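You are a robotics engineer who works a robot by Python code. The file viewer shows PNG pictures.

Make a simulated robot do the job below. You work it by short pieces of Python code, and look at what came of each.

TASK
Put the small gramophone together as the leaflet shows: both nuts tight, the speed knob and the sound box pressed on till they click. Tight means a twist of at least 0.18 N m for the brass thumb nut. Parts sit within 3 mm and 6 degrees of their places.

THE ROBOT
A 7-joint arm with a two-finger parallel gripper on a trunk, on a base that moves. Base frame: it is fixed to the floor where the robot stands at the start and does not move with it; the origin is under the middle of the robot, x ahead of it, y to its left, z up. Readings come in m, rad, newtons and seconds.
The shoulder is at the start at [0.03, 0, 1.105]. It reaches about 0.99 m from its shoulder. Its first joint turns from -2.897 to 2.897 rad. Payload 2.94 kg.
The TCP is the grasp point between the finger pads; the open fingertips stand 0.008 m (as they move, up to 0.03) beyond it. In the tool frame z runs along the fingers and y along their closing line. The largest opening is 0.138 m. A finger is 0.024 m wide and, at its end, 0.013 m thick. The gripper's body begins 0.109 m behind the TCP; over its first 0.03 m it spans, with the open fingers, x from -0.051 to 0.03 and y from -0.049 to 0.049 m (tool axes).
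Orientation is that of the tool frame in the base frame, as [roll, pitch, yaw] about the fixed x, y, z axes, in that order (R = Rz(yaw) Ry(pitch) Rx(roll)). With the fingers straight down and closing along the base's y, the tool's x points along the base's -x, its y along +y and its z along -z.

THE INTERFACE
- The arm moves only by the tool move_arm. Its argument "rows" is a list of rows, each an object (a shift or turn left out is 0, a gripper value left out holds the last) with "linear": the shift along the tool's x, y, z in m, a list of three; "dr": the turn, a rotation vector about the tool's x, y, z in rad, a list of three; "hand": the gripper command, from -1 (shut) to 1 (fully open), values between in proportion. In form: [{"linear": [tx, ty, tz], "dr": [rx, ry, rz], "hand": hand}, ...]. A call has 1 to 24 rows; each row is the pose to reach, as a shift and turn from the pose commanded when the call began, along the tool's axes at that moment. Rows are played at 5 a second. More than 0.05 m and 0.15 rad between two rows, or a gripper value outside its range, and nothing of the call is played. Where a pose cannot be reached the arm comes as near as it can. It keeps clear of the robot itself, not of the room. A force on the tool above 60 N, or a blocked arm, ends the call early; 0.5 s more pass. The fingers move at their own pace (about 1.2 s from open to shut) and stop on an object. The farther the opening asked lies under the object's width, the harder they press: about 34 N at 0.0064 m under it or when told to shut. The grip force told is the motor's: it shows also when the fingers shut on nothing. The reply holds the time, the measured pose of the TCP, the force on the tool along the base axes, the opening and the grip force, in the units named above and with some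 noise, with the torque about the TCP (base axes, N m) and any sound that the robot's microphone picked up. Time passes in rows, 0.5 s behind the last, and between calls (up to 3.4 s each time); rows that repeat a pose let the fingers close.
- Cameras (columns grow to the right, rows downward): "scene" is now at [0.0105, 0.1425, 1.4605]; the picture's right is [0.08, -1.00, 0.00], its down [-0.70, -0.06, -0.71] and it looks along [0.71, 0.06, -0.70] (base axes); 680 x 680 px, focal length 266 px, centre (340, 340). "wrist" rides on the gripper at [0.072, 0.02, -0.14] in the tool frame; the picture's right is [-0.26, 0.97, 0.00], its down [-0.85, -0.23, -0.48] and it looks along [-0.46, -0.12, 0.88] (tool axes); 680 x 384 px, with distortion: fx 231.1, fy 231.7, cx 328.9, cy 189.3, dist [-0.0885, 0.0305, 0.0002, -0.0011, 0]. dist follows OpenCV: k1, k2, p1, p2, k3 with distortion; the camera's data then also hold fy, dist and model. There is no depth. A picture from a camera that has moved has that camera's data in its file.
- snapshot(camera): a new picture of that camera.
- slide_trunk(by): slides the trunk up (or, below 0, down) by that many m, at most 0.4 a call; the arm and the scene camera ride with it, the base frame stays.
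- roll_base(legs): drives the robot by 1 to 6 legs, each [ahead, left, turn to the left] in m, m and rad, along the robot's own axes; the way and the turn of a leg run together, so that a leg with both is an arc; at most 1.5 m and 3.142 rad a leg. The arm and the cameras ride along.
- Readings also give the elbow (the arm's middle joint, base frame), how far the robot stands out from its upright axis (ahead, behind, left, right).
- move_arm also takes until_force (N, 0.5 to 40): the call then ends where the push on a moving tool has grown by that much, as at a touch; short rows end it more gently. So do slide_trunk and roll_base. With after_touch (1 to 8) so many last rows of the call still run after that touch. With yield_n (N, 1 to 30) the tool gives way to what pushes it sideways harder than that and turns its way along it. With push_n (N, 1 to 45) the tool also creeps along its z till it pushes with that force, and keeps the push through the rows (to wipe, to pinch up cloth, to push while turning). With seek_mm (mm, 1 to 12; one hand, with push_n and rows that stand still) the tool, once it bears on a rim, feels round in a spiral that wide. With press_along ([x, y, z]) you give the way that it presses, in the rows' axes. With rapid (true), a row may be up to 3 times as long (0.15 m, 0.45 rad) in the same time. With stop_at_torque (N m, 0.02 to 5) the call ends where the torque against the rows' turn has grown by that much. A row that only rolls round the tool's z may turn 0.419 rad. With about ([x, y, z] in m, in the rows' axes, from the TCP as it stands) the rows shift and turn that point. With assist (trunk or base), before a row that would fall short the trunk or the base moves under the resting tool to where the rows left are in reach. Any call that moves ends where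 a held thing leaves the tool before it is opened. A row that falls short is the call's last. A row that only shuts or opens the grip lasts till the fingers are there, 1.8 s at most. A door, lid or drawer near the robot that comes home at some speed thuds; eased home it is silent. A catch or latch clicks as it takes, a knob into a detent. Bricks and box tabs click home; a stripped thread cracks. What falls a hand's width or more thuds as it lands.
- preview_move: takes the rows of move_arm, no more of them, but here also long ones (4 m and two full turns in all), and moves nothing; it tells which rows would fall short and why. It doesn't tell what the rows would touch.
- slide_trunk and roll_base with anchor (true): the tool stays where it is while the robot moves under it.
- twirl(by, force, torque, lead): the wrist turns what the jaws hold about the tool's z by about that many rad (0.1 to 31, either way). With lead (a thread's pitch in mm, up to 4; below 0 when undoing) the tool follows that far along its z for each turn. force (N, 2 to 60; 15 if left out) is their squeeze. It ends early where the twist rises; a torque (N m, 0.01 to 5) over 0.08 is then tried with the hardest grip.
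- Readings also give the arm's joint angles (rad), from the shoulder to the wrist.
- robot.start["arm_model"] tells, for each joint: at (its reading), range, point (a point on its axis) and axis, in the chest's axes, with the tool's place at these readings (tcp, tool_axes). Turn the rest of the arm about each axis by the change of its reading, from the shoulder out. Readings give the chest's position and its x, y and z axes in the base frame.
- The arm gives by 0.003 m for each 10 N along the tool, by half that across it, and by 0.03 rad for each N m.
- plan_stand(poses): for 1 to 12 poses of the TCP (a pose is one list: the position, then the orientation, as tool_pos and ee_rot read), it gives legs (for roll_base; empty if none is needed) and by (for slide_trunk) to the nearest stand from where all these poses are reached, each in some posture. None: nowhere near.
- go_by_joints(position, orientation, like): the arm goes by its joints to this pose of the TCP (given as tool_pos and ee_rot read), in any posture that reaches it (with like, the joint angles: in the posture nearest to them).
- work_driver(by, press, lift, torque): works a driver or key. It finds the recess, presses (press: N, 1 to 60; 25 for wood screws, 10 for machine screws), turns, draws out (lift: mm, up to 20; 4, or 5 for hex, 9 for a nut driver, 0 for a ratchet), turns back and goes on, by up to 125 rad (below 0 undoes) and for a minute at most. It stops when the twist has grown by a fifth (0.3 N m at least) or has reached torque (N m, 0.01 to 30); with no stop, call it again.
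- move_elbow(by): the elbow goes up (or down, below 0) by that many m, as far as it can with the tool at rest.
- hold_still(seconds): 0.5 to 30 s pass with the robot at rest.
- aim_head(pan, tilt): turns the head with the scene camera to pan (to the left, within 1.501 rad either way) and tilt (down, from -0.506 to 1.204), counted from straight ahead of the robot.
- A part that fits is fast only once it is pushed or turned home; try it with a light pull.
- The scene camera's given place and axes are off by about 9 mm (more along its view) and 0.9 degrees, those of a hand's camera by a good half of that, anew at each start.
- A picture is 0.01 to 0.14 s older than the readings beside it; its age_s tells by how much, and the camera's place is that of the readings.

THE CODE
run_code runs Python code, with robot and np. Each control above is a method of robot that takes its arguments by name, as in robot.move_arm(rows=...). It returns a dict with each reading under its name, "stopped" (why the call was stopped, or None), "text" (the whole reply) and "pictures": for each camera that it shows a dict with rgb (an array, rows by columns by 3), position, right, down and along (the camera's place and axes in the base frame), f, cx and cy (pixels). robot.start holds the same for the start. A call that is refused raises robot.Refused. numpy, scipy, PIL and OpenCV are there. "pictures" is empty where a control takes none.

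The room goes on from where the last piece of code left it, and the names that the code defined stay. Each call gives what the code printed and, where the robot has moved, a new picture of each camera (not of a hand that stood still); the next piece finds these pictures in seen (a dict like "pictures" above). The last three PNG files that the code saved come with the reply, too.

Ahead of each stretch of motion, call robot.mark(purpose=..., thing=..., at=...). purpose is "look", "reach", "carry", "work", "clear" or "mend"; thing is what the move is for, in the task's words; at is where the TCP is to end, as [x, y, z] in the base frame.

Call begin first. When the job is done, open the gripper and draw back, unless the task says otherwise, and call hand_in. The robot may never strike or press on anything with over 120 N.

Request:
begin()

```text
The code runs in /workdir/runs/start0.
t: 0.0
tool_pos: [0.3645, 0.2318, 1.1674]
ee_rot: [3.141, 0.0, 3.14]
ft_force: [-1.0, 0.8, -0.2]
torque: [0.02, -0.04, -0.03]
gripper_width: 0.1382
grip_force: 0.1
joint angles: [-0.543, 0.063, 0.072, 1.67, -0.005, 1.408, 0.614]
elbow: [0.0748, 0.0337, 1.4624]
trunk travel left (down, up): [-0.325, 0.129]
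robot x, y, heading: [-0.0012, 0.0029, 0.001]
stands out: [0.415, 0.283, 0.326, 0.283]
chest position: [0.0008, 0.0003, 1.1051]
chest axes: [[1.0, 0.0, 0.0], [0.0, 1.0, 0.0], [0.0, 0.0, 1.0]]
head pan, tilt: [0.082, 0.777]
at 0 s; pictures: scene, wrist
```

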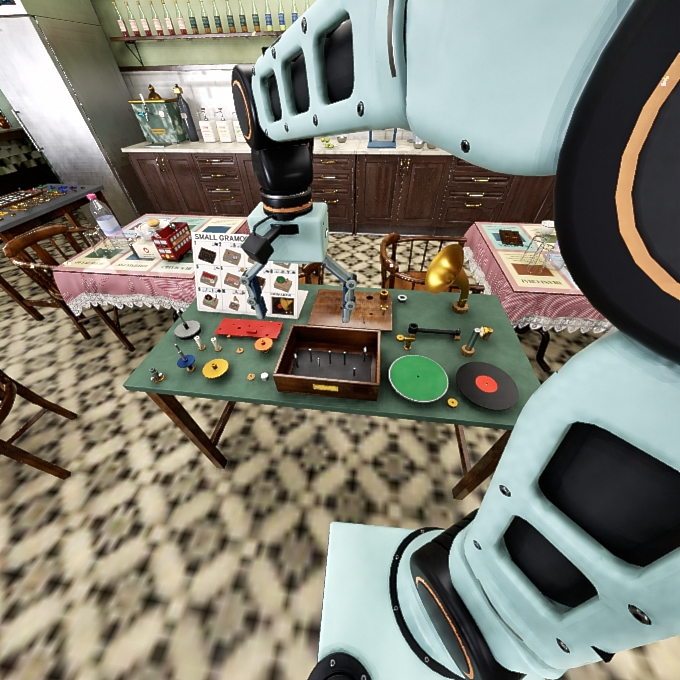

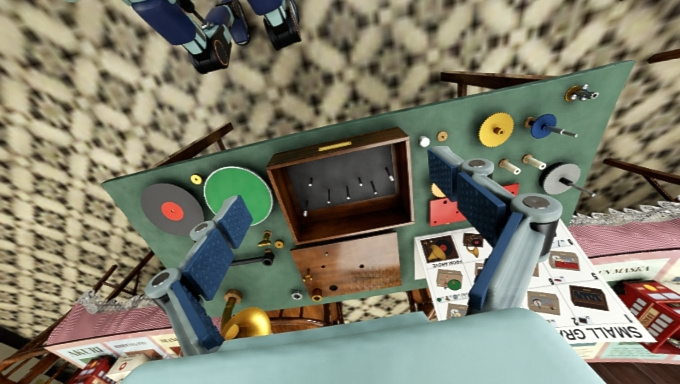

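```python
import numpy as np, cv2, json
from PIL import Image
S=robot.start
print(S.keys())
for k,v in S.items():
    if k not in('pictures',): print(k, v)
for c,p in S['pictures'].items():
    print(c,{k:v for k,v in p.items() if k!='rgb'})
def crop(img,box,s,name):
    x0,y0,x1,y1=box
    im=Image.fromarray(img[y0:y1,x0:x1]).resize((int((x1-x0)*s),int((y1-y0)*s)),Image.LANCZOS)
    im.save(name)
crop(S['pictures']['scene']['rgb'],(110,220,340,420),5,'a.png')
crop(S['pictures']['scene']['rgb'],(300,220,560,440),4.5,'b.png')
crop(S['pictures']['wrist']['rgb'],(380,50,680,360),4,'c.png')
```

```text
dict_keys(['stopped', 'text', 't', 'tool_pos', 'ee_rot', 'ft_force', 'torque', 'gripper_width', 'grip_force', 'joint angles', 'elbow', 'trunk travel left (down, up)', 'robot x, y, heading', 'stands out', 'chest position', 'chest axes', 'head pan, tilt', 'pictures', 'arm_model'])
stopped None
text t: 0.0
tool_pos: [0.3645, 0.2318, 1.1674]
ee_rot: [3.141, 0.0, 3.14]
ft_force: [-1.0, 0.8, -0.2]
torque: [0.02, -0.04, -0.03]
gripper_width: 0.1382
grip_force: 0.1
joint angles: [-0.543, 0.063, 0.072, 1.67, -0.005, 1.408, 0.614]
elbow: [0.0748, 0.0337, 1.4624]
trunk travel left (down, up): [-0.325, 0.129]
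robot x, y, heading: [-0.0012, 0.0029, 0.001]
stands out: [0.415, 0.283, 0.326, 0.283]
chest position: [0.0008, 0.0003, 1.1051]
chest axes: [[1.0, 0.0, 0.0], [0.0, 1.0, 0.0], [0.0, 0.0, 1.0]]
head pan, tilt: [0.082, 0.777]
t 0.0
tool_pos [0.3645, 0.2318, 1.1674]
ee_rot [3.141, 0.0, 3.14]
ft_force [-1.0, 0.8, -0.2]
torque [0.02, -0.04, -0.03]
gripper_width 0.1382
grip_force 0.1
joint angles [-0.543, 0.063, 0.072, 1.67, -0.005, 1.408, 0.614]
elbow [0.0748, 0.0337, 1.4624]
trunk travel left (down, up) [-0.325, 0.129]
robot x, y, heading [-0.0012, 0.0029, 0.001]
stands out [0.415, 0.283, 0.326, 0.283]
chest position [0.0008, 0.0003, 1.1051]
chest axes [[1.0, 0.0, 0.0], [0.0, 1.0, 0.0], [0.0, 0.0, 1.0]]
head pan, tilt [0.082, 0.777]
arm_model {'at': [-0.54297, 0.06248, 0.07086, 1.67028, -0.00454, 1.40883, 0.61436], 'range': [[-2.86234, 2.86234], [-1.46608, 2.05949], [-2.56563, 2.56563], [0.03491, 2.56563], [-2.86234, 2.86234], [-2.00713, 2.00713], [-3.00197, 3.00197]], 'point': [[0.03, 0.0, -0.14], [0.03, 0.0, 0.0], [0.0358, 0.0035, 0.1078], [0.0772, 0.0313, 0.3572], [0.1721, 0.0981, 0.3729], [0.364, 0.2335, 0.3345], [0.364, 0.2335, 0.2645]], 'axis': [[0.0, 0.0, -1.0], [-0.5167, 0.8562, 0.0], [0.0535, 0.0323, 0.998], [-0.5759, 0.8175, 0.0044], [0.8064, 0.5689, -0.1611], [-0.5765, 0.8171, 0.0], [0.0001, 0.0001, -1.0]], 'slides': [False, False, False, False, False, False, False], 'tcp': [0.364, 0.2335, 0.0625], 'tool_axes': [[-1.0, 0.0, -0.0001], [0.0, 1.0, 0.0001], [0.0001, 0.0001, -1.0]]}
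scene {'position': array([0.0105, 0.1425, 1.4605]), 'right': array([ 0.082 , -0.9966,  0.    ]), 'down': array([-0.6989, -0.0575, -0.7129]), 'along': array([ 0.7105,  0.0585, -0.7012]), 'f': 266.0, 'cx': 340.0, 'cy': 340.0, 'age_s': 0.047}
wrist {'position': array([0.2923, 0.2528, 1.3073]), 'right': array([ 2.632e-01,  9.648e-01, -6.000e-04]), 'down': array([ 0.8482, -0.2311,  0.4764]), 'along': array([ 0.4595, -0.1259, -0.8792]), 'f': 231.1, 'cx': 328.9, 'cy': 189.3, 'fy': 231.7, 'dist': array([-0.0885,  0.0305,  0.0002, -0.0011,  0.    ]), 'model': 'radial', 'age_s': 0.041}
at 0 s; pictures: a.png, b.png, c.png
```

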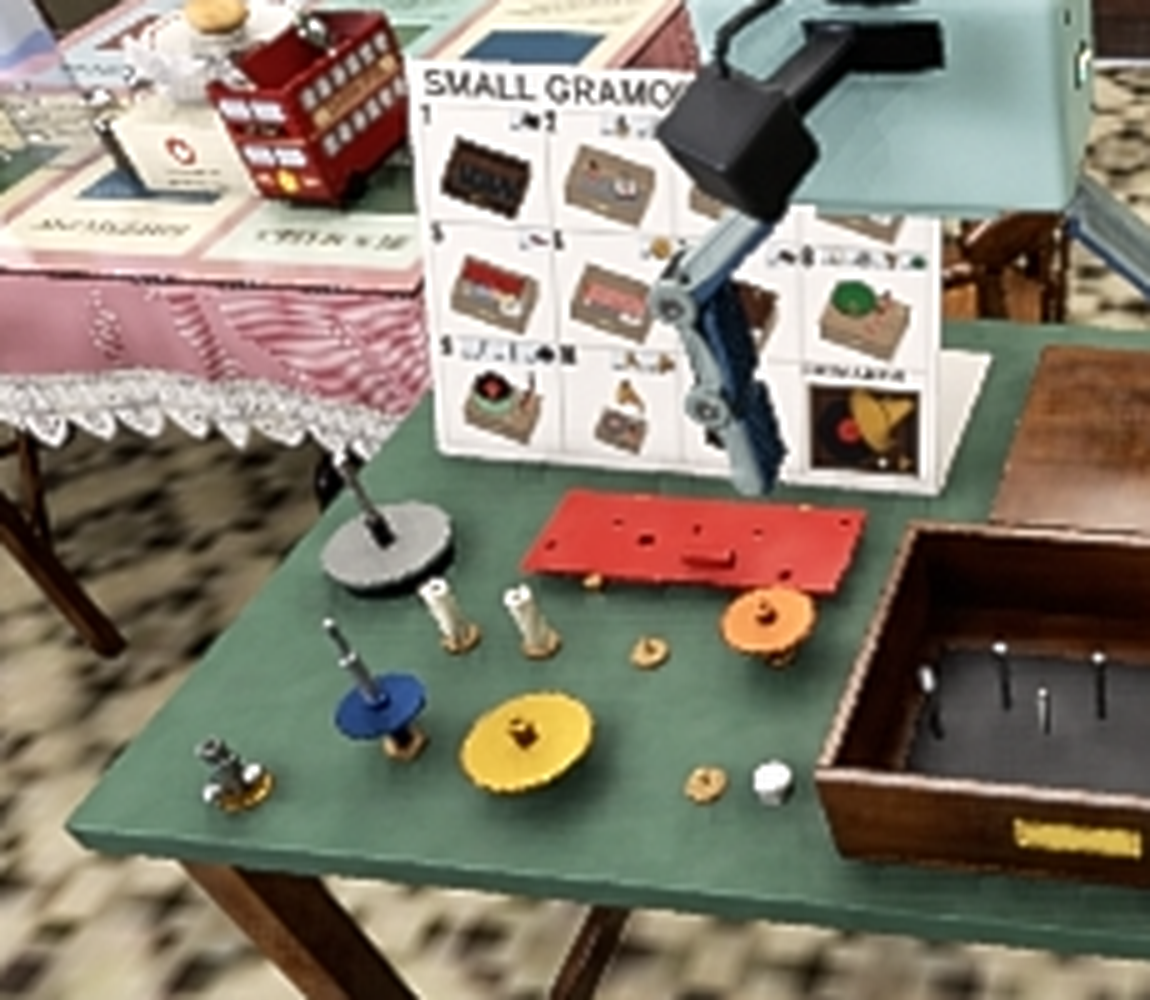

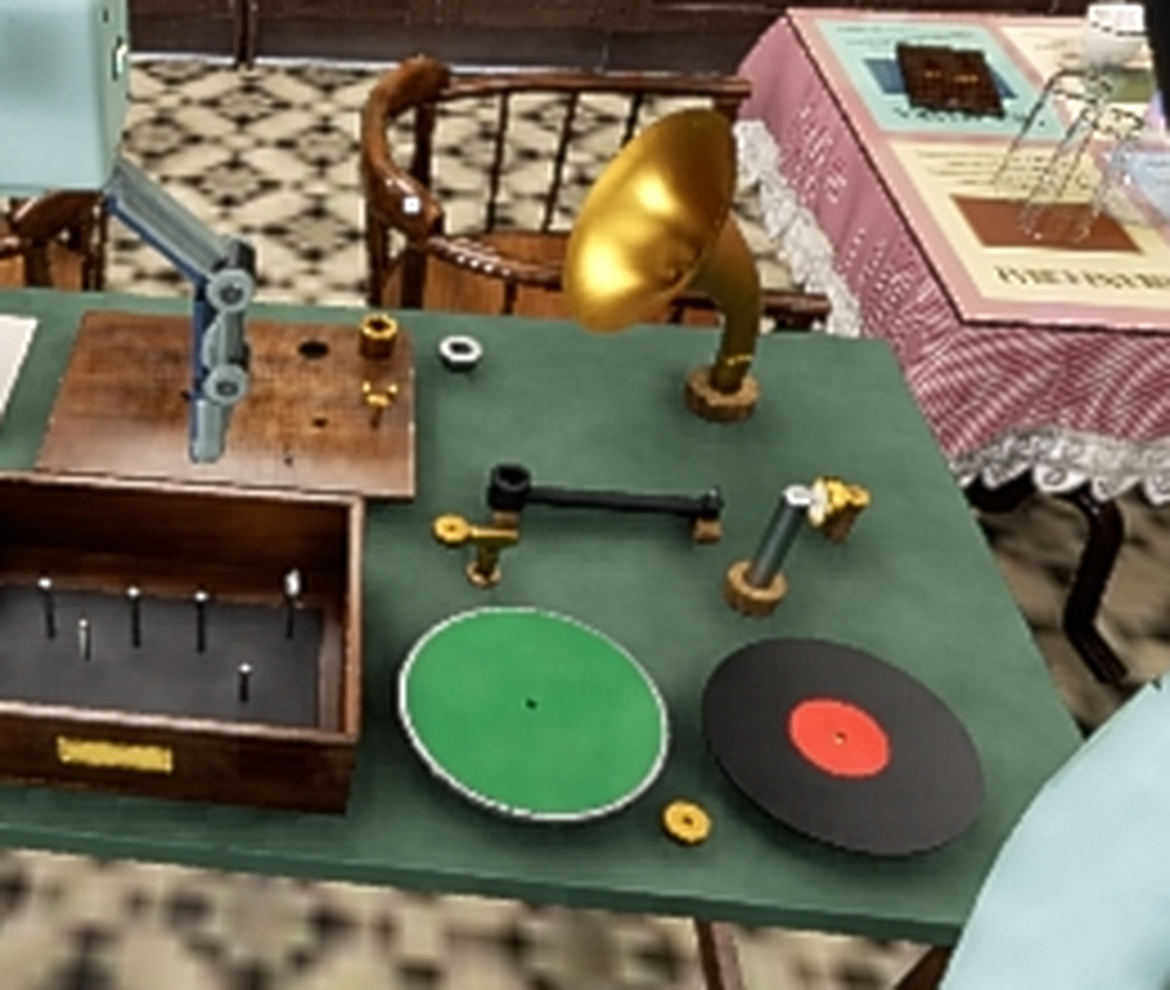

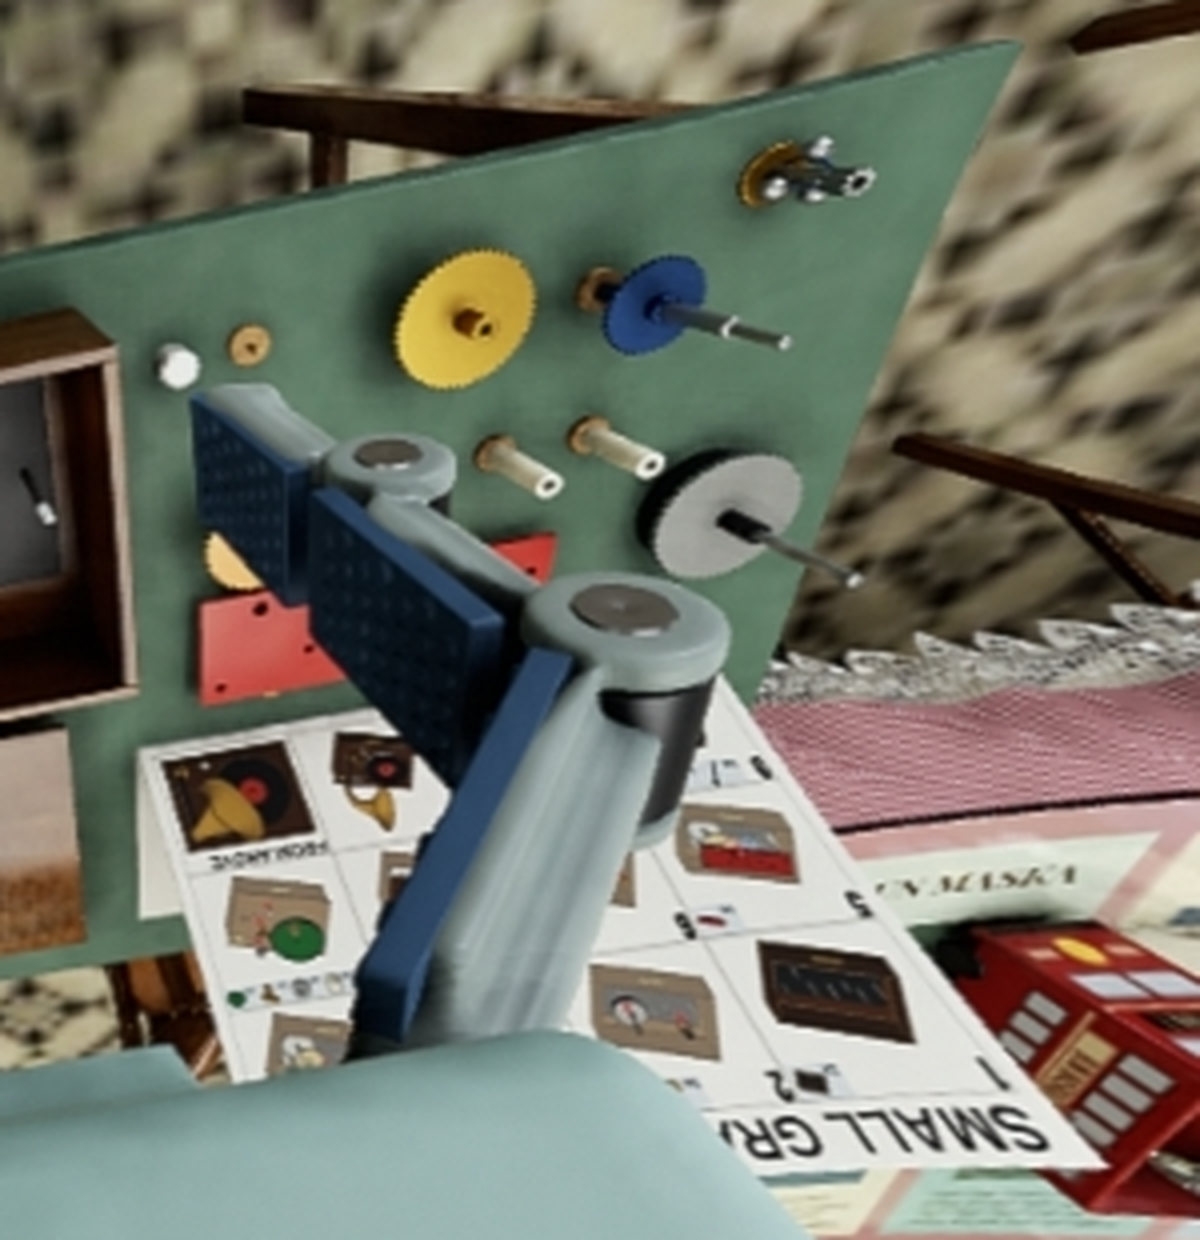

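```python
from scipy.spatial.transform import Rotation as Rot
def K_of(p):
    return np.array([[p['f'],0,p['cx']],[0,p.get('fy',p['f']),p['cy']],[0,0,1.]])
def Rc(p): return np.array([p['right'],p['down'],p['along']]).T
def ray(p,u,v):
    K=K_of(p); d=np.array(p.get('dist',np.zeros(5)),float)
    n=cv2.undistortPointsIter(np.array([[[u,v]]],float),K,d,None,None,(cv2.TERM_CRITERIA_COUNT|cv2.TERM_CRITERIA_EPS,50,1e-9))[0,0]
    r=Rc(p)@np.array([n[0],n[1],1.]); return np.array(p['position'],float), r/np.linalg.norm(r)
def proj(p,X):
    X=np.atleast_2d(np.array(X,float)); c=(X-p['position'])@Rc(p)
    x=c[:,0]/c[:,2]; y=c[:,1]/c[:,2]
    k1,k2,p1,p2,k3=p.get('dist',np.zeros(5))
    r2=x*x+y*y; s=1+k1*r2+k2*r2*r2+k3*r2**3
    xd=x*s+2*p1*x*y+p2*(r2+2*x*x); yd=y*s+p1*(r2+2*y*y)+2*p2*x*y
    return np.stack([p['f']*xd+p['cx'],p.get('fy',p['f'])*yd+p['cy']],1)
def onz(p,u,v,z):
    o,r=ray(p,u,v); return o+r*(z-o[2])/r[2]
def tri(obs):
    A=np.zeros((3,3));b=np.zeros(3);R=[]
    for p,u,v in obs:
        o,r=ray(p,u,v);M=np.eye(3)-np.outer(r,r);A+=M;b+=M@o;R.append((o,M))
    X=np.linalg.solve(A,b); return X,[float(np.linalg.norm(M@(X-o))) for o,M in R]
np.set_printoptions(precision=4,suppress=True,linewidth=160)
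s0=S['pictures']['scene'];w0=S['pictures']['wrist']
def a(x,y): return (s0,110+x/5-.5,220+y/5-.5)
def b(x,y): return (s0,300+x/4.5-.5,220+y/4.5-.5)
def c(x,y): return (w0,380+x/4-.5,50+y/4-.5)
pts={'table NL':[a(68,828),c(1022,42)],
'leaf TL':[a(408,60),c(1105,1165)],
'leaf BR':[a(938,492),c(140,748)],
'knob':[a(771,775),c(180,368)],
'empty stand':[a(705,782),c(250,345)],
'yellow hub':[a(520,724),c(485,328)],
'blue top':[a(329,624),c(785,342)],
'grey top':[a(339,455),c(855,580)],
'gov top':[a(209,748),c(858,181)],
'spacer1':[a(433,587),c(650,465)],
'spacer2':[a(517,595),c(547,484)],
'case NL':[a(818,768),c(118,348)],
'case FL':[a(912,524),c(135,692)],
'red FR':[a(866,512),c(201,704)],
'red NL':[a(523,571),c(557,534)],
}
for k,v in pts.items(): print(k,*tri(v))
```

```text
table NL [0.4348 0.8395 0.8   ] [0.003449967928874245, 0.0034499679288742015]
leaf TL [0.9736 0.7933 1.0408] [0.0033002822748842303, 0.00330028227488416]
leaf BR [0.7224 0.3588 0.8529] [0.005074167367698429, 0.005074167367698454]
knob [0.483  0.4113 0.8315] [0.0016986726353772773, 0.001698672635377298]
empty stand [0.485  0.4553 0.8177] [0.0015107949973527594, 0.0015107949973529422]
yellow hub [0.4913 0.561  0.8551] [0.0016306953081642673, 0.001630695308164406]
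blue top [0.5069 0.6592 0.9153] [0.0004472126142602752, 0.00044721261426037683]
grey top [0.6607 0.7364 0.9105] [0.0017040405114481542, 0.0017040405114479588]
gov top [0.4674 0.7455 0.8436] [0.00140798610255512, 0.0014079861025550942]
spacer1 [0.5914 0.6575 0.863 ] [0.0007486480511811159, 0.000748648051181416]
spacer2 [0.5858 0.5979 0.8662] [0.0005688121376570937, 0.0005688121376571179]
case NL [0.4406 0.361  0.8965] [0.002844936443020729, 0.002844936443020757]
case FL [0.6339 0.3498 0.9018] [0.002344609301041217, 0.0023446093010412155]
red FR [0.6837 0.397  0.8663] [0.0023751142319698355, 0.0023751142319698307]
red NL [0.6462 0.6345 0.8295] [0.001411689553670681, 0.0014116895536705877]
at 0 s; pictures: none, as the robot has not moved
```

```python
def b(x,y): return (s0,300+x/4.5-.5,220+y/4.5-.5)
for z in (0.78,0.80,0.82):
    print(z)
    for k,(p,u,v) in {'leaf BL':a(440,455),'leaf BR':a(938,492),'leaf BR w':c(140,748),'table NL':a(68,828),'table NL w':c(1022,42),'stand':a(705,785),'stand w':c(250,345),'tableFR':b(890,340),'tableFRw':(w0,183,350),'tableNR w':(w0,102,181),'horn':b(720,400),'horn w':(w0,233,296),'nut':b(686,822),'nut w':(w0,196,179),'hex':b(460,352),'hexw':(w0,296,295),'rec':b(840,738),'recw':(w0,172,210)}.items():
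        print('  ',k,onz(p,u,v,z))
```

```text
0.78
   leaf BL [0.8244 0.7974 0.78  ]
   leaf BR [0.8112 0.38   0.78  ]
   leaf BR w [0.7881 0.3809 0.78  ]
   table NL [0.4452 0.8555 0.78  ]
   table NL w [0.442 0.868 0.78 ]
   stand [0.5104 0.4712 0.78  ]
   stand w [0.4998 0.4727 0.78  ]
   tableFR [ 1.0382 -0.468   0.78  ]
   tableFRw [ 1.1962 -0.6839  0.78  ]
   tableNR w [ 0.3823 -0.4065  0.78  ]
   horn [ 0.9271 -0.2796  0.78  ]
   horn w [ 0.8978 -0.2705  0.78  ]
   nut [ 0.4666 -0.151   0.78  ]
   nut w [ 0.4477 -0.148   0.78  ]
   hex [ 0.9835 -0.0469  0.78  ]
   hexw [ 0.9463 -0.0463  0.78  ]
   rec [ 0.5441 -0.2723  0.78  ]
   recw [ 0.5152 -0.2688  0.78  ]
0.8
   leaf BL [0.8005 0.7782 0.8   ]
   leaf BR [0.7876 0.373  0.8   ]
   leaf BR w [0.7693 0.376  0.8   ]
   table NL [0.4324 0.8346 0.8   ]
   table NL w [0.4363 0.8446 0.8   ]
   stand [0.4957 0.4615 0.8   ]
   stand w [0.4919 0.4643 0.8   ]
   tableFR [ 1.008  -0.4501  0.8   ]
   tableFRw [ 1.1619 -0.6484  0.8   ]
   tableNR w [ 0.3789 -0.3815  0.8   ]
   horn [ 0.9002 -0.2672  0.8   ]
   horn w [ 0.8748 -0.2506  0.8   ]
   nut [ 0.4532 -0.1424  0.8   ]
   nut w [ 0.4418 -0.1328  0.8   ]
   hex [ 0.9549 -0.0413  0.8   ]
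   hexw [ 0.9215 -0.035   0.8   ]
   rec [ 0.5284 -0.2602  0.8   ]
   recw [ 0.5068 -0.249   0.8   ]
0.82
   leaf BL [0.7765 0.7589 0.82  ]
   leaf BR [0.7641 0.366  0.82  ]
   leaf BR w [0.7505 0.3712 0.82  ]
   table NL [0.4197 0.8136 0.82  ]
   table NL w [0.4306 0.8213 0.82  ]
   stand [0.481  0.4519 0.82  ]
   stand w [0.484 0.456 0.82 ]
   tableFR [ 0.9778 -0.4322  0.82  ]
   tableFRw [ 1.1276 -0.6128  0.82  ]
   tableNR w [ 0.3755 -0.3565  0.82  ]
   horn [ 0.8732 -0.2548  0.82  ]
   horn w [ 0.8518 -0.2308  0.82  ]
   nut [ 0.4398 -0.1338  0.82  ]
   nut w [ 0.4359 -0.1176  0.82  ]
   hex [ 0.9263 -0.0358  0.82  ]
   hexw [ 0.8967 -0.0236  0.82  ]
   rec [ 0.5127 -0.248   0.82  ]
   recw [ 0.4983 -0.2292  0.82  ]
at 0 s; pictures: none, as the robot has not moved
```

```python
crop(w0['rgb'],(100,0,400,150),4,'a.png')
crop(s0['rgb'],(100,380,680,680),2,'b.png')
for u,v in [(210,70),(283,45),(240,42)]: print(onz(w0,u,v,0.0),onz(w0,u,v,0.1))
for u,v in [(223,467),(457,498)]: print('leg',onz(s0,u,v,0))
for z in (0.3,0.6,0.9,1.0,1.1): print(z,onz(s0,332,523,z))
```

```text
[ 0.1352 -0.3445  0.    ] [ 0.1473 -0.2988  0.1   ]
[0.1365 0.0602 0.    ] [0.1484 0.0749 0.1   ]
[ 0.064  -0.1401  0.    ] [ 0.0815 -0.11    0.1   ]
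leg [0.4883 0.8007 0.    ]
leg [ 0.4409 -0.3951  0.    ]
0.3 [0.2318 0.1901 0.3   ]
0.6 [0.1746 0.1778 0.6   ]
0.9 [0.1174 0.1655 0.9   ]
1.0 [0.0983 0.1614 1.    ]
1.1 [0.0792 0.1573 1.1   ]
at 0 s; pictures: a.png, b.png
```

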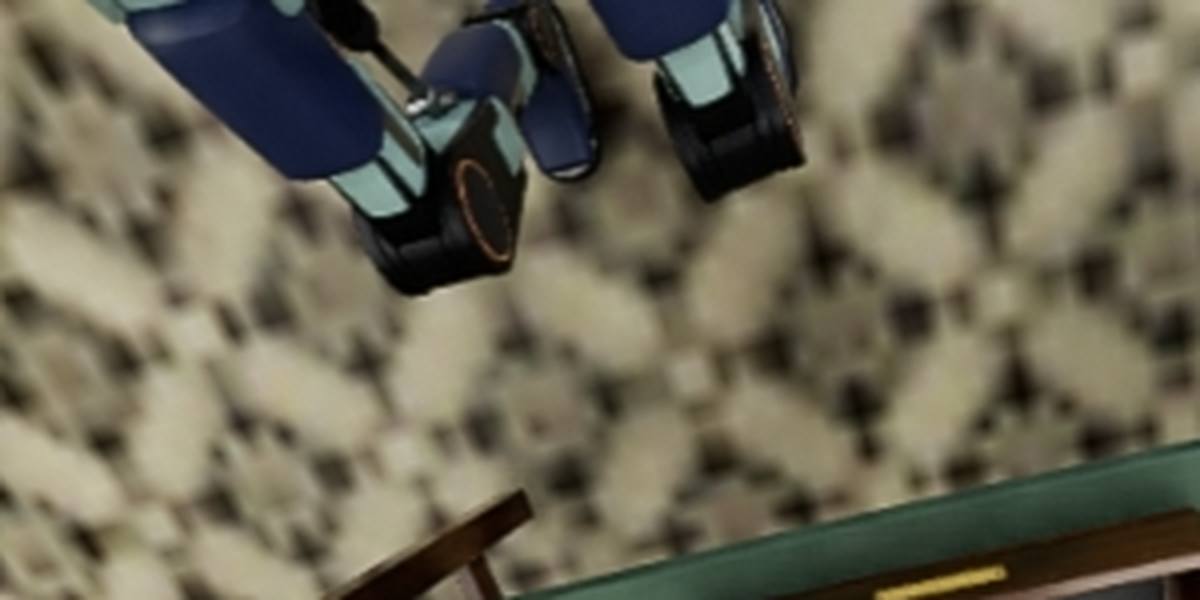

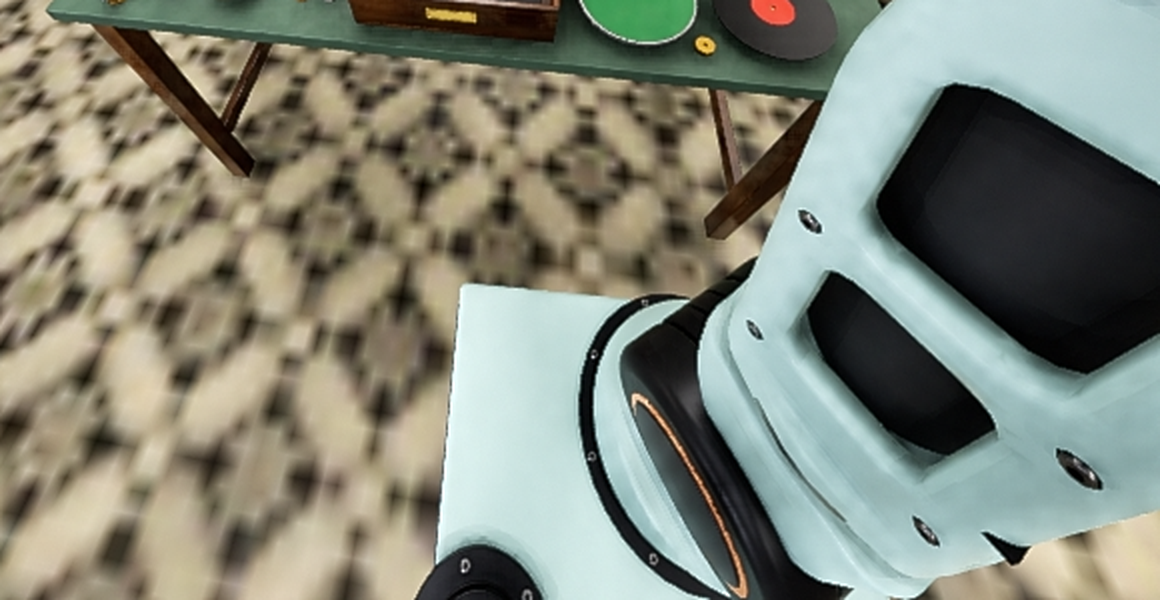

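```python
r=robot.snapshot(camera='wrist'); print(r['text']); print(r.keys())
P=[];C=[]
for i in range(8):
    r=robot.snapshot(camera='wrist'); C.append(r['pictures']['wrist']['position'])
    if 'tool_pos' in r: P.append(list(r['tool_pos'])+list(r['ee_rot']))
print(np.array(P)); print(np.array(C))
pi=np.pi
print(robot.plan_stand(poses=[[0.68,0.75,0.86,pi,0,pi],[0.48,0.76,0.84,pi,0,pi],[0.55,0.1,0.84,pi,0,pi],[0.45,-0.14,0.81,pi,0,pi]])['text'])
print(robot.plan_stand(poses=[[0.94,-0.04,0.81,pi,0,pi],[0.89,-0.26,0.84,pi,0,pi],[0.55,0.2,0.92,pi,0,pi]])['text'])
```

```text
taken
dict_keys(['stopped', 'text', 'taken', 'pictures'])
[]
[[0.2923 0.2528 1.3073]
 [0.2923 0.2528 1.3073]
 [0.2923 0.2528 1.3073]
 [0.2923 0.2528 1.3073]
 [0.2923 0.2528 1.3073]
 [0.2923 0.2528 1.3073]
 [0.2923 0.2528 1.3073]
 [0.2923 0.2528 1.3073]]
legs: [[0.225, 0.375, 0.0]]
by: 0.0
legs: [[0.45, 0.0, 0.0], [0.0, 0.0, 0.524]]
by: -0.3
at 0 s; pictures: scene, wrist
```

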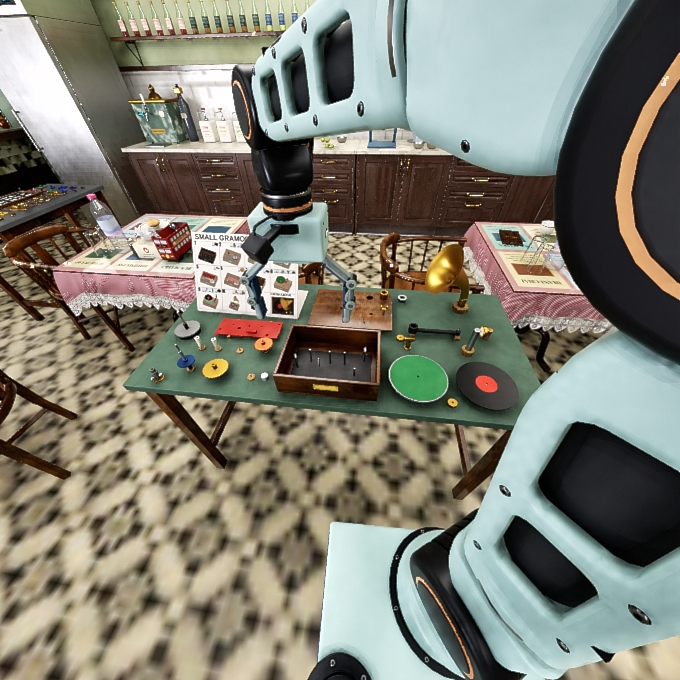

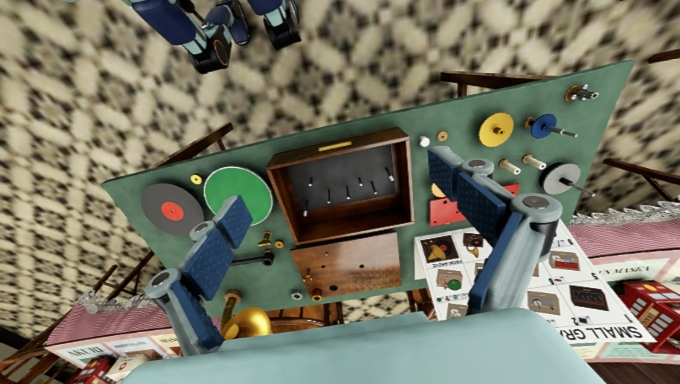

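```python
import pickle,os
LOG=[]   # all pictures kept
def keep(p,cam,tag=''):
    q=dict(p); q['cam']=cam; q['tag']=tag; LOG.append(q); return len(LOG)-1
keep(s0,'scene','start'); keep(w0,'wrist','start')
robot.mark(purpose='look',thing='leaflet',at=[0.475,0.652,1.167])
r=robot.roll_base(legs=[[0.11,0.42,0]])
print(r['text']); print(r['pictures'].keys())
for c_,p in r['pictures'].items(): print(c_,keep(p,c_,'stand1'),{k:v for k,v in p.items() if k!='rgb'})
```

```text
t: 5.3
tool_pos: [0.4757, 0.6607, 1.1675]
ee_rot: [-3.14, 0.0, -3.138]
ft_force: [0.5, 0.2, -0.2]
torque: [0.03, -0.01, 0.0]
gripper_width: 0.1382
grip_force: 0.1
joint angles: [-0.332, 0.065, 0.295, 1.67, -0.019, 1.408, 0.628]
elbow: [0.1933, 0.4537, 1.463]
trunk travel left (down, up): [-0.325, 0.129]
robot x, y, heading: [0.1116, 0.422, 0.005]
stands out: [0.415, 0.283, 0.326, 0.283]
chest position: [0.1115, 0.4268, 1.1055]
chest axes: [[1.0, 0.0031, -0.0001], [-0.0031, 1.0, 0.0002], [0.0001, -0.0002, 1.0]]
head pan, tilt: [0.082, 0.777]
dict_keys([])
at 5 s; pictures: scene, wrist
```

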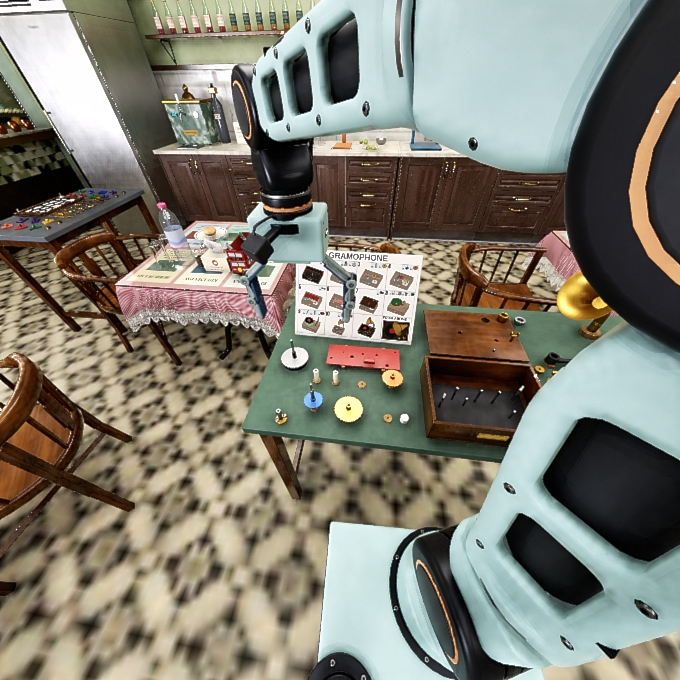

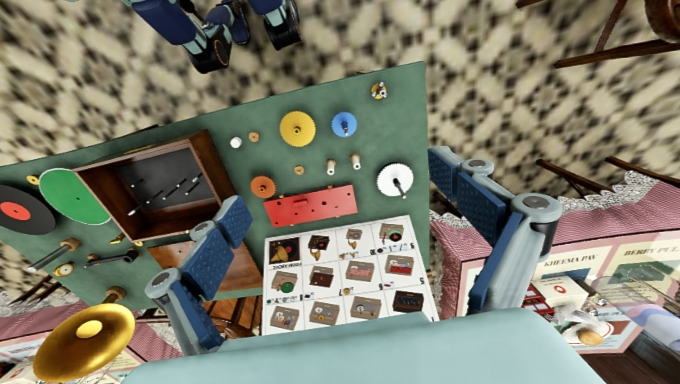

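```python
s1=seen['scene'];w1=seen['wrist']
print(keep(s1,'scene','stand1'),keep(w1,'wrist','stand1'))
for p in (s1,w1): print({k:v for k,v in p.items() if k!='rgb'})
from PIL import ImageDraw
def zoom(p,box,s,name,marks=None,step=None,gain=1.0,gamma=1.0):
    img=p['rgb'] if isinstance(p,dict) else p
    x0,y0,x1,y1=[int(round(t)) for t in box]
    x0=max(x0,0);y0=max(y0,0);x1=min(x1,img.shape[1]);y1=min(y1,img.shape[0])
    sub=np.clip(255*gain*(img[y0:y1,x0:x1].astype(float)/255)**gamma,0,255).astype(np.uint8)
    im=Image.fromarray(sub).resize((int((x1-x0)*s),int((y1-y0)*s)),Image.BICUBIC)
    d=ImageDraw.Draw(im)
    step=step or (20 if s<7 else 10)
    for x in range((x0//step+1)*step,x1,step):
        X=(x-x0+.5)*s; d.line([X,0,X,8],fill=(255,255,0)); d.text((X+2,8),str(x),fill=(255,255,0))
    for y in range((y0//step+1)*step,y1,step):
        Y=(y-y0+.5)*s; d.line([0,Y,8,Y],fill=(255,255,0)); d.text((10,Y-5),str(y),fill=(255,255,0))
    if marks is not None:
        for m in marks:
            m=np.atleast_2d(m)
            if len(m)==1:
                X=(m[0,0]-x0+.5)*s;Y=(m[0,1]-y0+.5)*s
                d.line([X-6,Y,X+6,Y],fill=(255,0,255));d.line([X,Y-6,X,Y+6],fill=(255,0,255))
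            else:
                d.line([((u-x0+.5)*s,(v-y0+.5)*s) for u,v in m],fill=(0,255,255))
    if name: im.save(name)
    return im
zoom(s1,(240,240,440,440),5,'a.png')
zoom(w1,(220,50,440,340),4,'b.png')
```

```text
2 3
{'position': array([0.122 , 0.5684, 1.4605]), 'right': array([ 0.085 , -0.9964, -0.0002]), 'down': array([-0.6987, -0.0595, -0.7129]), 'along': array([ 0.7103,  0.0608, -0.7013]), 'f': 266.0, 'cx': 340.0, 'cy': 340.0, 'age_s': 0.044}
{'position': array([0.4043, 0.6795, 1.3075]), 'right': array([ 0.2581,  0.9661, -0.0009]), 'down': array([ 0.8496, -0.2266,  0.4763]), 'along': array([ 0.4601, -0.1237, -0.8793]), 'f': 231.1, 'cx': 328.9, 'cy': 189.3, 'fy': 231.7, 'dist': array([-0.0885,  0.0305,  0.0002, -0.0011,  0.    ]), 'model': 'radial', 'age_s': 0.037}
at 5 s; pictures: a.png, b.png
```

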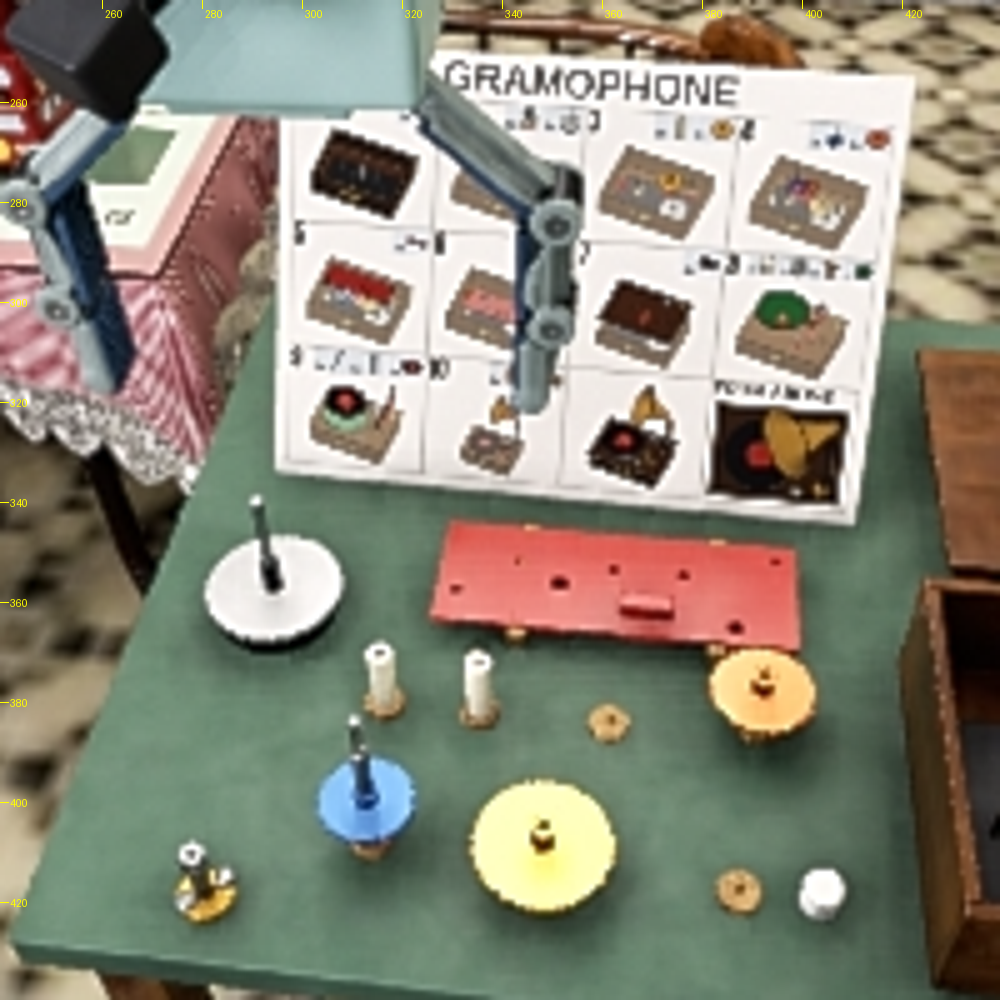

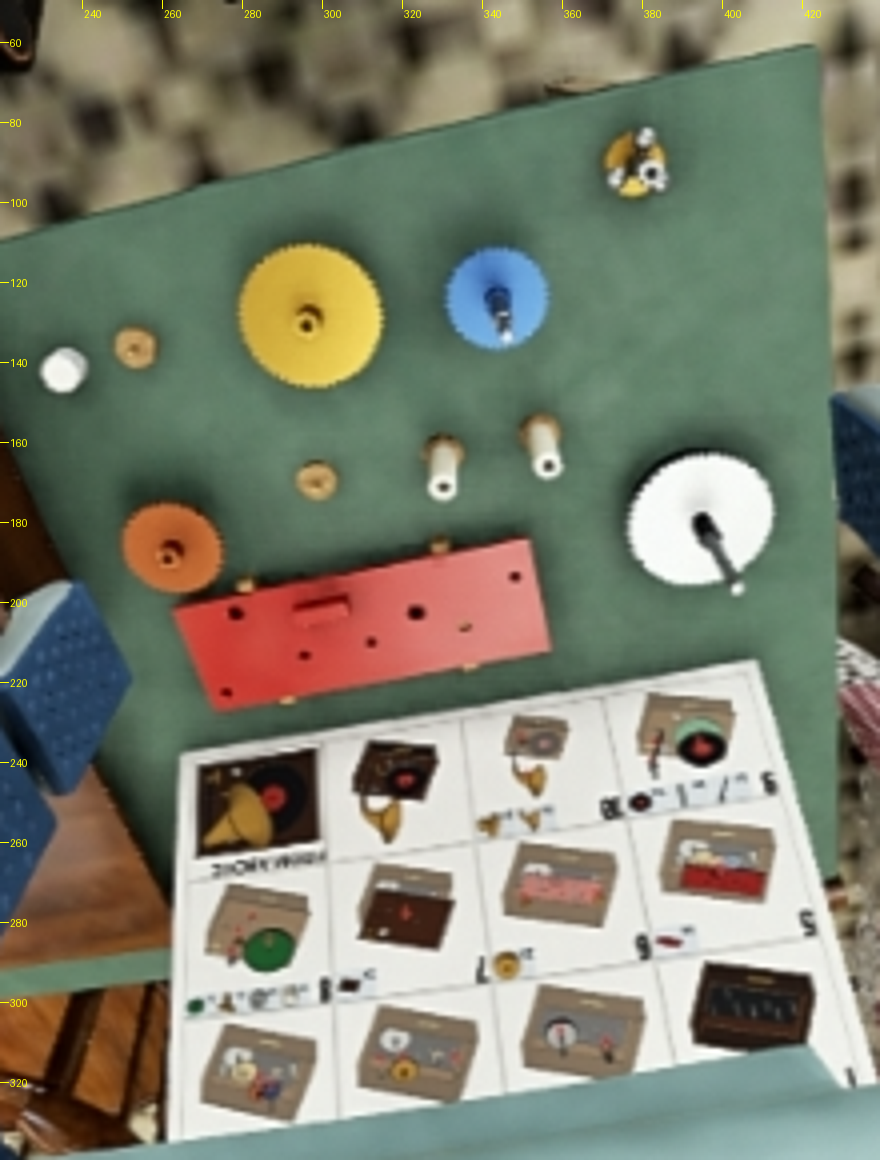

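```python
def a1(x,y): return (s1,240+x/5-.5,240+y/5-.5)
def b1(x,y): return (w1,220+x/4-.5,50+y/4-.5)
pts={'table NL':[a(68,828),c(1022,42),a1(10,940),b1(816,44)],
'leaf TL':[a(408,60),c(1105,1165)],
'leaf BL':[a(440,455),a1(275,470),b1(757,659)],
'leaf BR':[a(938,492),c(140,748),a1(855,524),b1(181,754)],
'knob':[a(771,775),c(180,368),a1(823,890),b1(62,371)],
'empty stand':[a(705,782),c(250,345),a1(739,890),b1(135,348)],
'yellow hub':[a(520,724),c(485,328),a1(543,828),b1(307,325)],
'blue top':[a(329,624),c(785,342),a1(354,720),b1(506,336)],
'grey top':[a(339,455),c(855,580),a1(256,500),b1(737,588)],
'gov top':[a(209,748),c(858,181),a1(192,853),b1(651,173)],
'spacer1':[a(433,587),c(650,465),a1(379,653),b1(548,465)],
'spacer2':[a(517,595),c(547,484),a1(478,659),b1(443,486)],
'red FR':[a(866,512),c(201,704),a1(797,549),b1(217,712)],
'red NL':[a(523,571),c(557,534),a1(429,619),b1(528,538)],
}
for k,v in pts.items():
    X,e=tri(v); print(k,X,np.round(e,4))
    ws=[o for o in v if 'dist' in o[0]]; ss=[o for o in v if 'dist' not in o[0]]
    if len(ws)>1: print('     w',*tri(ws))
    if len(ss)>1: print('     s',*tri(ss))
o,rr=ray(*a1(916,75)); print([o+rr*t for t in (0.85,0.9,0.95,1.0)])
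o,rr=ray(*a(408,60)); print([o+rr*t for t in (1.1,1.15,1.2,1.25)])
```

```text
table NL [0.4446 0.8663 0.7793] [0.0079 0.0032 0.0039 0.0064]
     w [0.4416 0.8717 0.7771] [0.0012107913687857612, 0.0012107913687858494]
     s [0.4571 0.8748 0.7617] [0.0001860463802793543, 0.00018604638027919]
leaf TL [0.9736 0.7933 1.0408] [0.0033 0.0033]
leaf BL [0.821  0.7982 0.782 ] [0.0028 0.0058 0.0072]
     s [0.8303 0.8005 0.7779] [0.0022545209366671, 0.0022545209366671153]
leaf BR [0.7906 0.3787 0.789 ] [0.0074 0.0081 0.0078 0.0071]
     w [0.7878 0.3806 0.7813] [0.0006406256009034142, 0.0006406256009034615]
     s [0.8    0.3765 0.7901] [0.000425222935863197, 0.0004252229358631527]
knob [0.5018 0.4258 0.7974] [0.0064 0.005  0.0042 0.0063]
     w [0.4991 0.4272 0.7896] [0.00042932495963620305, 0.0004293249596362419]
     s [0.5083 0.4244 0.7964] [0.0009955691932649305, 0.0009955691932647963]
empty stand [0.5017 0.4701 0.7888] [0.0049 0.005  0.0051 0.0052]
     w [0.4989 0.4716 0.7825] [8.680412985766973e-05, 8.680412985768689e-05]
     s [0.509  0.4692 0.7857] [0.0003378178224860902, 0.00033781782248617066]
yellow hub [0.5066 0.5796 0.8307] [0.005  0.0039 0.0043 0.0045]
     w [0.5038 0.5819 0.8275] [7.424996577005768e-05, 7.42499657701246e-05]
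     s [0.5151 0.58   0.8246] [0.0003059789253687907, 0.00030597892536873524]
blue top [0.5203 0.6788 0.8978] [0.0041 0.0032 0.0043 0.0038]
     w [0.5179 0.6807 0.8951] [0.0002565720680767651, 0.00025657206807673023]
     s [0.5293 0.6814 0.8914] [0.000748798456249332, 0.0007487984562494105]
grey top [0.689  0.7688 0.884 ] [0.0048 0.004  0.0045 0.0045]
     w [0.6873 0.7712 0.8796] [0.00023154502346498185, 0.00023154502346493382]
     s [0.6994 0.7722 0.8797] [3.211082339907683e-05, 3.2110823399173405e-05]
gov top [0.4781 0.7658 0.8263] [0.0047 0.0034 0.0044 0.004 ]
     w [0.4758 0.7692 0.8233] [1.0431781152582048e-06, 1.0431781152004677e-06]
     s [0.4871 0.7694 0.8173] [0.0010425577752115234, 0.0010425577752118014]
spacer1 [0.615  0.6847 0.8346] [0.0046 0.0041 0.0047 0.0049]
     w [0.6132 0.6872 0.8291] [0.0004092481076147445, 0.0004092481076145223]
     s [0.6238 0.6865 0.8306] [0.00024712832473806255, 0.0002471283247377678]
spacer2 [0.613  0.625  0.8342] [0.0042 0.0053 0.0068 0.0054]
     w [0.6108 0.6271 0.8278] [0.0001574964970829772, 0.00015749649708311065]
     s [0.623  0.6265 0.8303] [0.0015190909603110163, 0.0015190909603110603]
red FR [0.7535 0.4237 0.7984] [0.0056 0.0079 0.008  0.0064]
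     w [0.7527 0.425  0.7888] [0.0009286138414614872, 0.000928613841461717]
     s [0.7589 0.4221 0.8023] [0.0012271157116584674, 0.0012271157116582534]
red NL [0.6771 0.6637 0.7948] [0.0051 0.0039 0.0051 0.0044]
     w [0.6739 0.6656 0.7928] [0.0002330260156666323, 0.00023302601566673405]
     s [0.6893 0.6661 0.7867] [0.0008851899936469707, 0.0008851899936468991]
[array([0.8679, 0.39  , 1.0941]), array([0.9118, 0.3795, 1.0725]), array([0.9557, 0.3691, 1.051 ]), array([0.9996, 0.3586, 1.0294])]
[array([0.8693, 0.7211, 1.0894]), array([0.9083, 0.7474, 1.0725]), array([0.9474, 0.7737, 1.0556]), array([0.9864, 0.8   , 1.0388])]
at 5 s; pictures: none, as the robot has not moved
```

```python
from scipy.spatial.transform import Slerp
pi=np.pi
def unit(v): v=np.array(v,float); return v/np.linalg.norm(v)
ST={'r':r}
def R_of(r): return Rot.from_euler('xyz',r['ee_rot']).as_matrix()
# nominal camera mount, from the first picture
R0=np.diag([-1.,1,-1])
Rtc=R0.T@Rc(w0); U_,_,Vt_=np.linalg.svd(Rtc); Rtc=U_@Vt_
ptc=np.array([0.072,0.02,-0.14])
def tool_from_pic(p):
    U_,_,Vt_=np.linalg.svd(Rc(p)); R=(U_@Vt_)@Rtc.T
    return np.array(p['position'])-R@ptc,R
def hand_of(w): return float(np.clip(2*w/0.1382-1,-1,1))
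def Rdown(yaw=0.0):   # fingers down; yaw 0 = camera on the robot's side
    return Rot.from_euler('z',yaw).as_matrix()@R0
CMD={'p':None,'R':None}
def sync(r=None):
    p,R=tool_from_pic(robot.snapshot(camera='wrist')['pictures']['wrist'])
    CMD['p'],CMD['R']=p,R
def make_rows(wps,vmax=0.045,wmax=0.135,blend=0.05,ease=True,p0=None,R0_=None,hand=None,hand_at=0.0):
    """wps: list of (p,R or None); corners are rounded; returns rows and absolute poses"""
    p0=CMD['p'] if p0 is None else p0; Ra=CMD['R'] if R0_ is None else R0_
    P=[np.array(p0,float)];Rs=[Ra]
    for w in wps:
        P.append(np.array(w[0],float)); Rs.append(Rs[-1] if w[1] is None else w[1])
    n=len(P); sl=Slerp(np.arange(n),Rot.from_matrix(np.array(Rs)))
    def lin(s):
        i=min(int(s),n-2); return P[i]+(P[i+1]-P[i])*(s-i)
    ss=np.linspace(0,n-1,400*(n-1)+1); pts=np.array([lin(s) for s in ss])
    for i in range(1,n-1):
        la=np.linalg.norm(P[i]-P[i-1]);lb=np.linalg.norm(P[i+1]-P[i])
        if min(la,lb)<1e-6: continue
        bl=wps[i-1][2] if len(wps[i-1])>2 else blend
        fa=min(bl/la,0.5);fb=min(bl/lb,0.5)
        if bl<=0: continue
        A=lin(i-fa);B=lin(i+fb);m=(ss>=i-fa)&(ss<=i+fb)
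        t=np.where(ss[m]<i,0.5*(ss[m]-(i-fa))/fa,0.5+0.5*(ss[m]-i)/fb)[:,None]
        pts[m]=(1-t)**2*A+2*t*(1-t)*P[i]+t**2*B
    rs=sl(ss)
    d=np.maximum(np.linalg.norm(np.diff(pts,axis=0),axis=1)/vmax,(rs[1:]*rs[:-1].inv()).magnitude()/wmax)
    cum=np.r_[0,np.cumsum(d+1e-9)];L=cum[-1]
    if ease:
        N=max(1,int(np.ceil(L)))
        while True:
            k=np.arange(N); wgt=np.minimum(1,np.minimum((k+1)/2.5,(N-k)/3.0))
            if L*wgt.max()/wgt.sum()<=1.0: break
            N+=1
    else:
        N=max(1,int(np.ceil(L-1e-6))); wgt=np.ones(N)
    sv=np.interp(np.cumsum(wgt)/wgt.sum()*L,cum,ss)
    rows=[];ab=[]
    for j,s in enumerate(sv):
        p=np.array([np.interp(s,ss,pts[:,k]) for k in range(3)]);R=sl(min(s,n-1)).as_matrix()
        row={'linear':(Ra.T@(p-p0)).tolist(),'dr':Rot.from_matrix(Ra.T@R).as_rotvec().tolist()}
        if hand is not None and j>=hand_at*(N-1): row['hand']=hand
        rows.append(row);ab.append((p,R))
    return rows,ab
def brief(r):
    ks=['tool_pos','ee_rot','ft_force','torque','gripper_width','grip_force','joint angles','stopped']
    known=('t:','tool_pos','ee_rot','ft_force','torque:','gripper_width','grip_force','joint angles','elbow','trunk travel','robot x','stands out','chest','head pan','at ')
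    print(' | '.join(f"{k}={r.get(k)}" for k in ks))
    for l in r['text'].split('\n'):
        if not l.startswith(known): print('   >>',l)
def play(rows,ab,**kw):
    r=robot.move_arm(rows=rows,**kw); ST['r']=r
    soft=any(k in kw for k in('push_n','yield_n','seek_mm'))
    if r['stopped'] or soft or ab is None:
        sync()
    else: CMD['p'],CMD['R']=ab[-1]
    brief(r); return r
def go(wps,w=None,hand_at=0.0,check=True,vmax=0.045,wmax=0.135,blend=0.05,ease=True,**kw):
    rows,ab=make_rows(wps,vmax,wmax,blend,ease,hand=None if w is None else hand_of(w),hand_at=hand_at)
    assert len(rows)<=24,len(rows)
    return play(rows,ab,**kw)
def preview(wps,**k):
    rows,ab=make_rows(wps,**k); print(len(rows),'rows:',robot.preview_move(rows=rows[:24])['text'])
sync(); print(CMD)
LB=np.array([0.818,0.798,0.78]);Lu=unit([-0.06,-0.998,0]);Lv=unit([0.547,-0.033,0.836]);Ln=np.cross(Lu,Lv);print(Ln)
def leafpose(u,v,d):
    z=-Ln;x=-Lv;y=np.cross(z,x);R=np.array([x,y,z]).T
    cam=LB+u*Lu+v*Lv+d*Ln
    return cam-R@ptc,R
pA,RA=leafpose(0.21,0.20,0.195);print(pA)
preview([(pA,RA)])
```

```text
{'p': array([0.4764, 0.6598, 1.1675]), 'R': array([[-1.    , -0.0052, -0.0002],
       [-0.0052,  1.    , -0.0002],
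       [ 0.0002, -0.0002, -1.    ]])}
[-0.8348  0.0502  0.5482]
[0.9071 0.5622 1.0376]
13 rows: every row is in reach
at 5 s; pictures: scene, wrist
```

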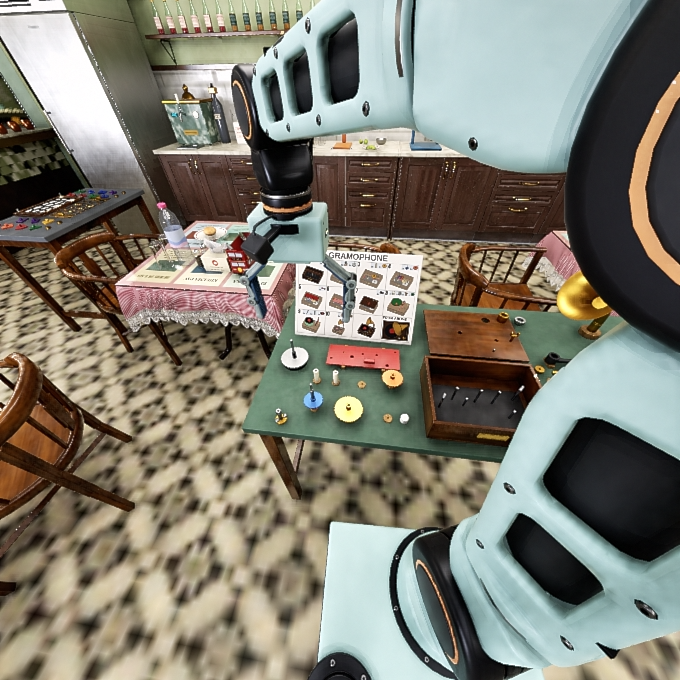

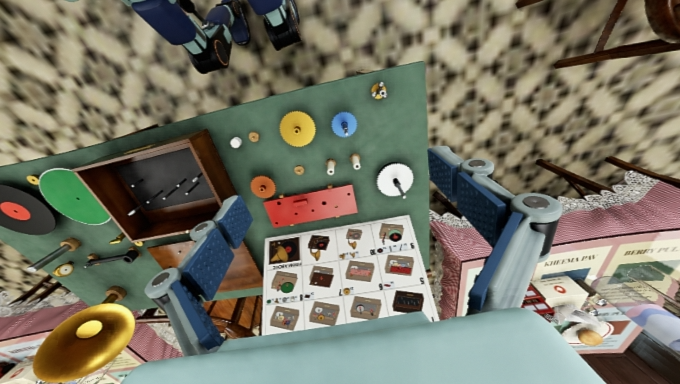

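```python
def snap(cam='wrist',n=4,tag=''):
    ps=[robot.snapshot(camera=cam)['pictures'][cam] for i in range(n)]
    q=dict(ps[-1]); q['rgb']=np.clip(np.mean([p['rgb'].astype(float) for p in ps],0)+.5,0,255).astype(np.uint8)
    q['w']=ST['r'].get('gripper_width'); q['id']=len(LOG)
    keep(q,cam,tag); return LOG[-1]
def rectify(p,O,u,v,ur,vr,ppm,name=None,gamma=1.0):
    us=np.arange(ur[0],ur[1],1/ppm);vs=np.arange(vr[1],vr[0],-1/ppm)
    UU,VV=np.meshgrid(us,vs);X=O+UU[...,None]*u+VV[...,None]*v
    m=proj(p,X.reshape(-1,3)).reshape(UU.shape+(2,)).astype(np.float32)
    im=cv2.remap(p['rgb'],m[...,0],m[...,1],cv2.INTER_LANCZOS4)
    if gamma!=1: im=(255*(im/255.)**gamma).astype(np.uint8)
    if name: Image.fromarray(im).save(name)
    return im
robot.mark(purpose='look',thing='leaflet',at=pA.tolist())
go([(pA,RA)])
wA=snap(n=8,tag='leafA'); print(wA['id'],tool_from_pic(wA)[0],pA)
rectify(wA,LB,Lu,Lv,(-0.02,0.44),(0.08,0.33),3500,'a.png');
```

```text
tool_pos=[0.9054, 0.5641, 1.0392] | ee_rot=[-3.14, 0.987, 3.082] | ft_force=[0.0, -0.6, -0.2] | torque=[0.01, -0.02, 0.01] | gripper_width=0.1382 | grip_force=0.0 | joint angles=[-0.613, 0.735, -0.513, 1.513, -0.89, 0.047, 1.321] | stopped=None
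   >> joints allow a turn about the tool's z of: [3.84, -4.712]
4 [0.9057 0.5625 1.0393] [0.9071 0.5622 1.0376]
at 8 s; pictures: scene, wrist, a.png
```

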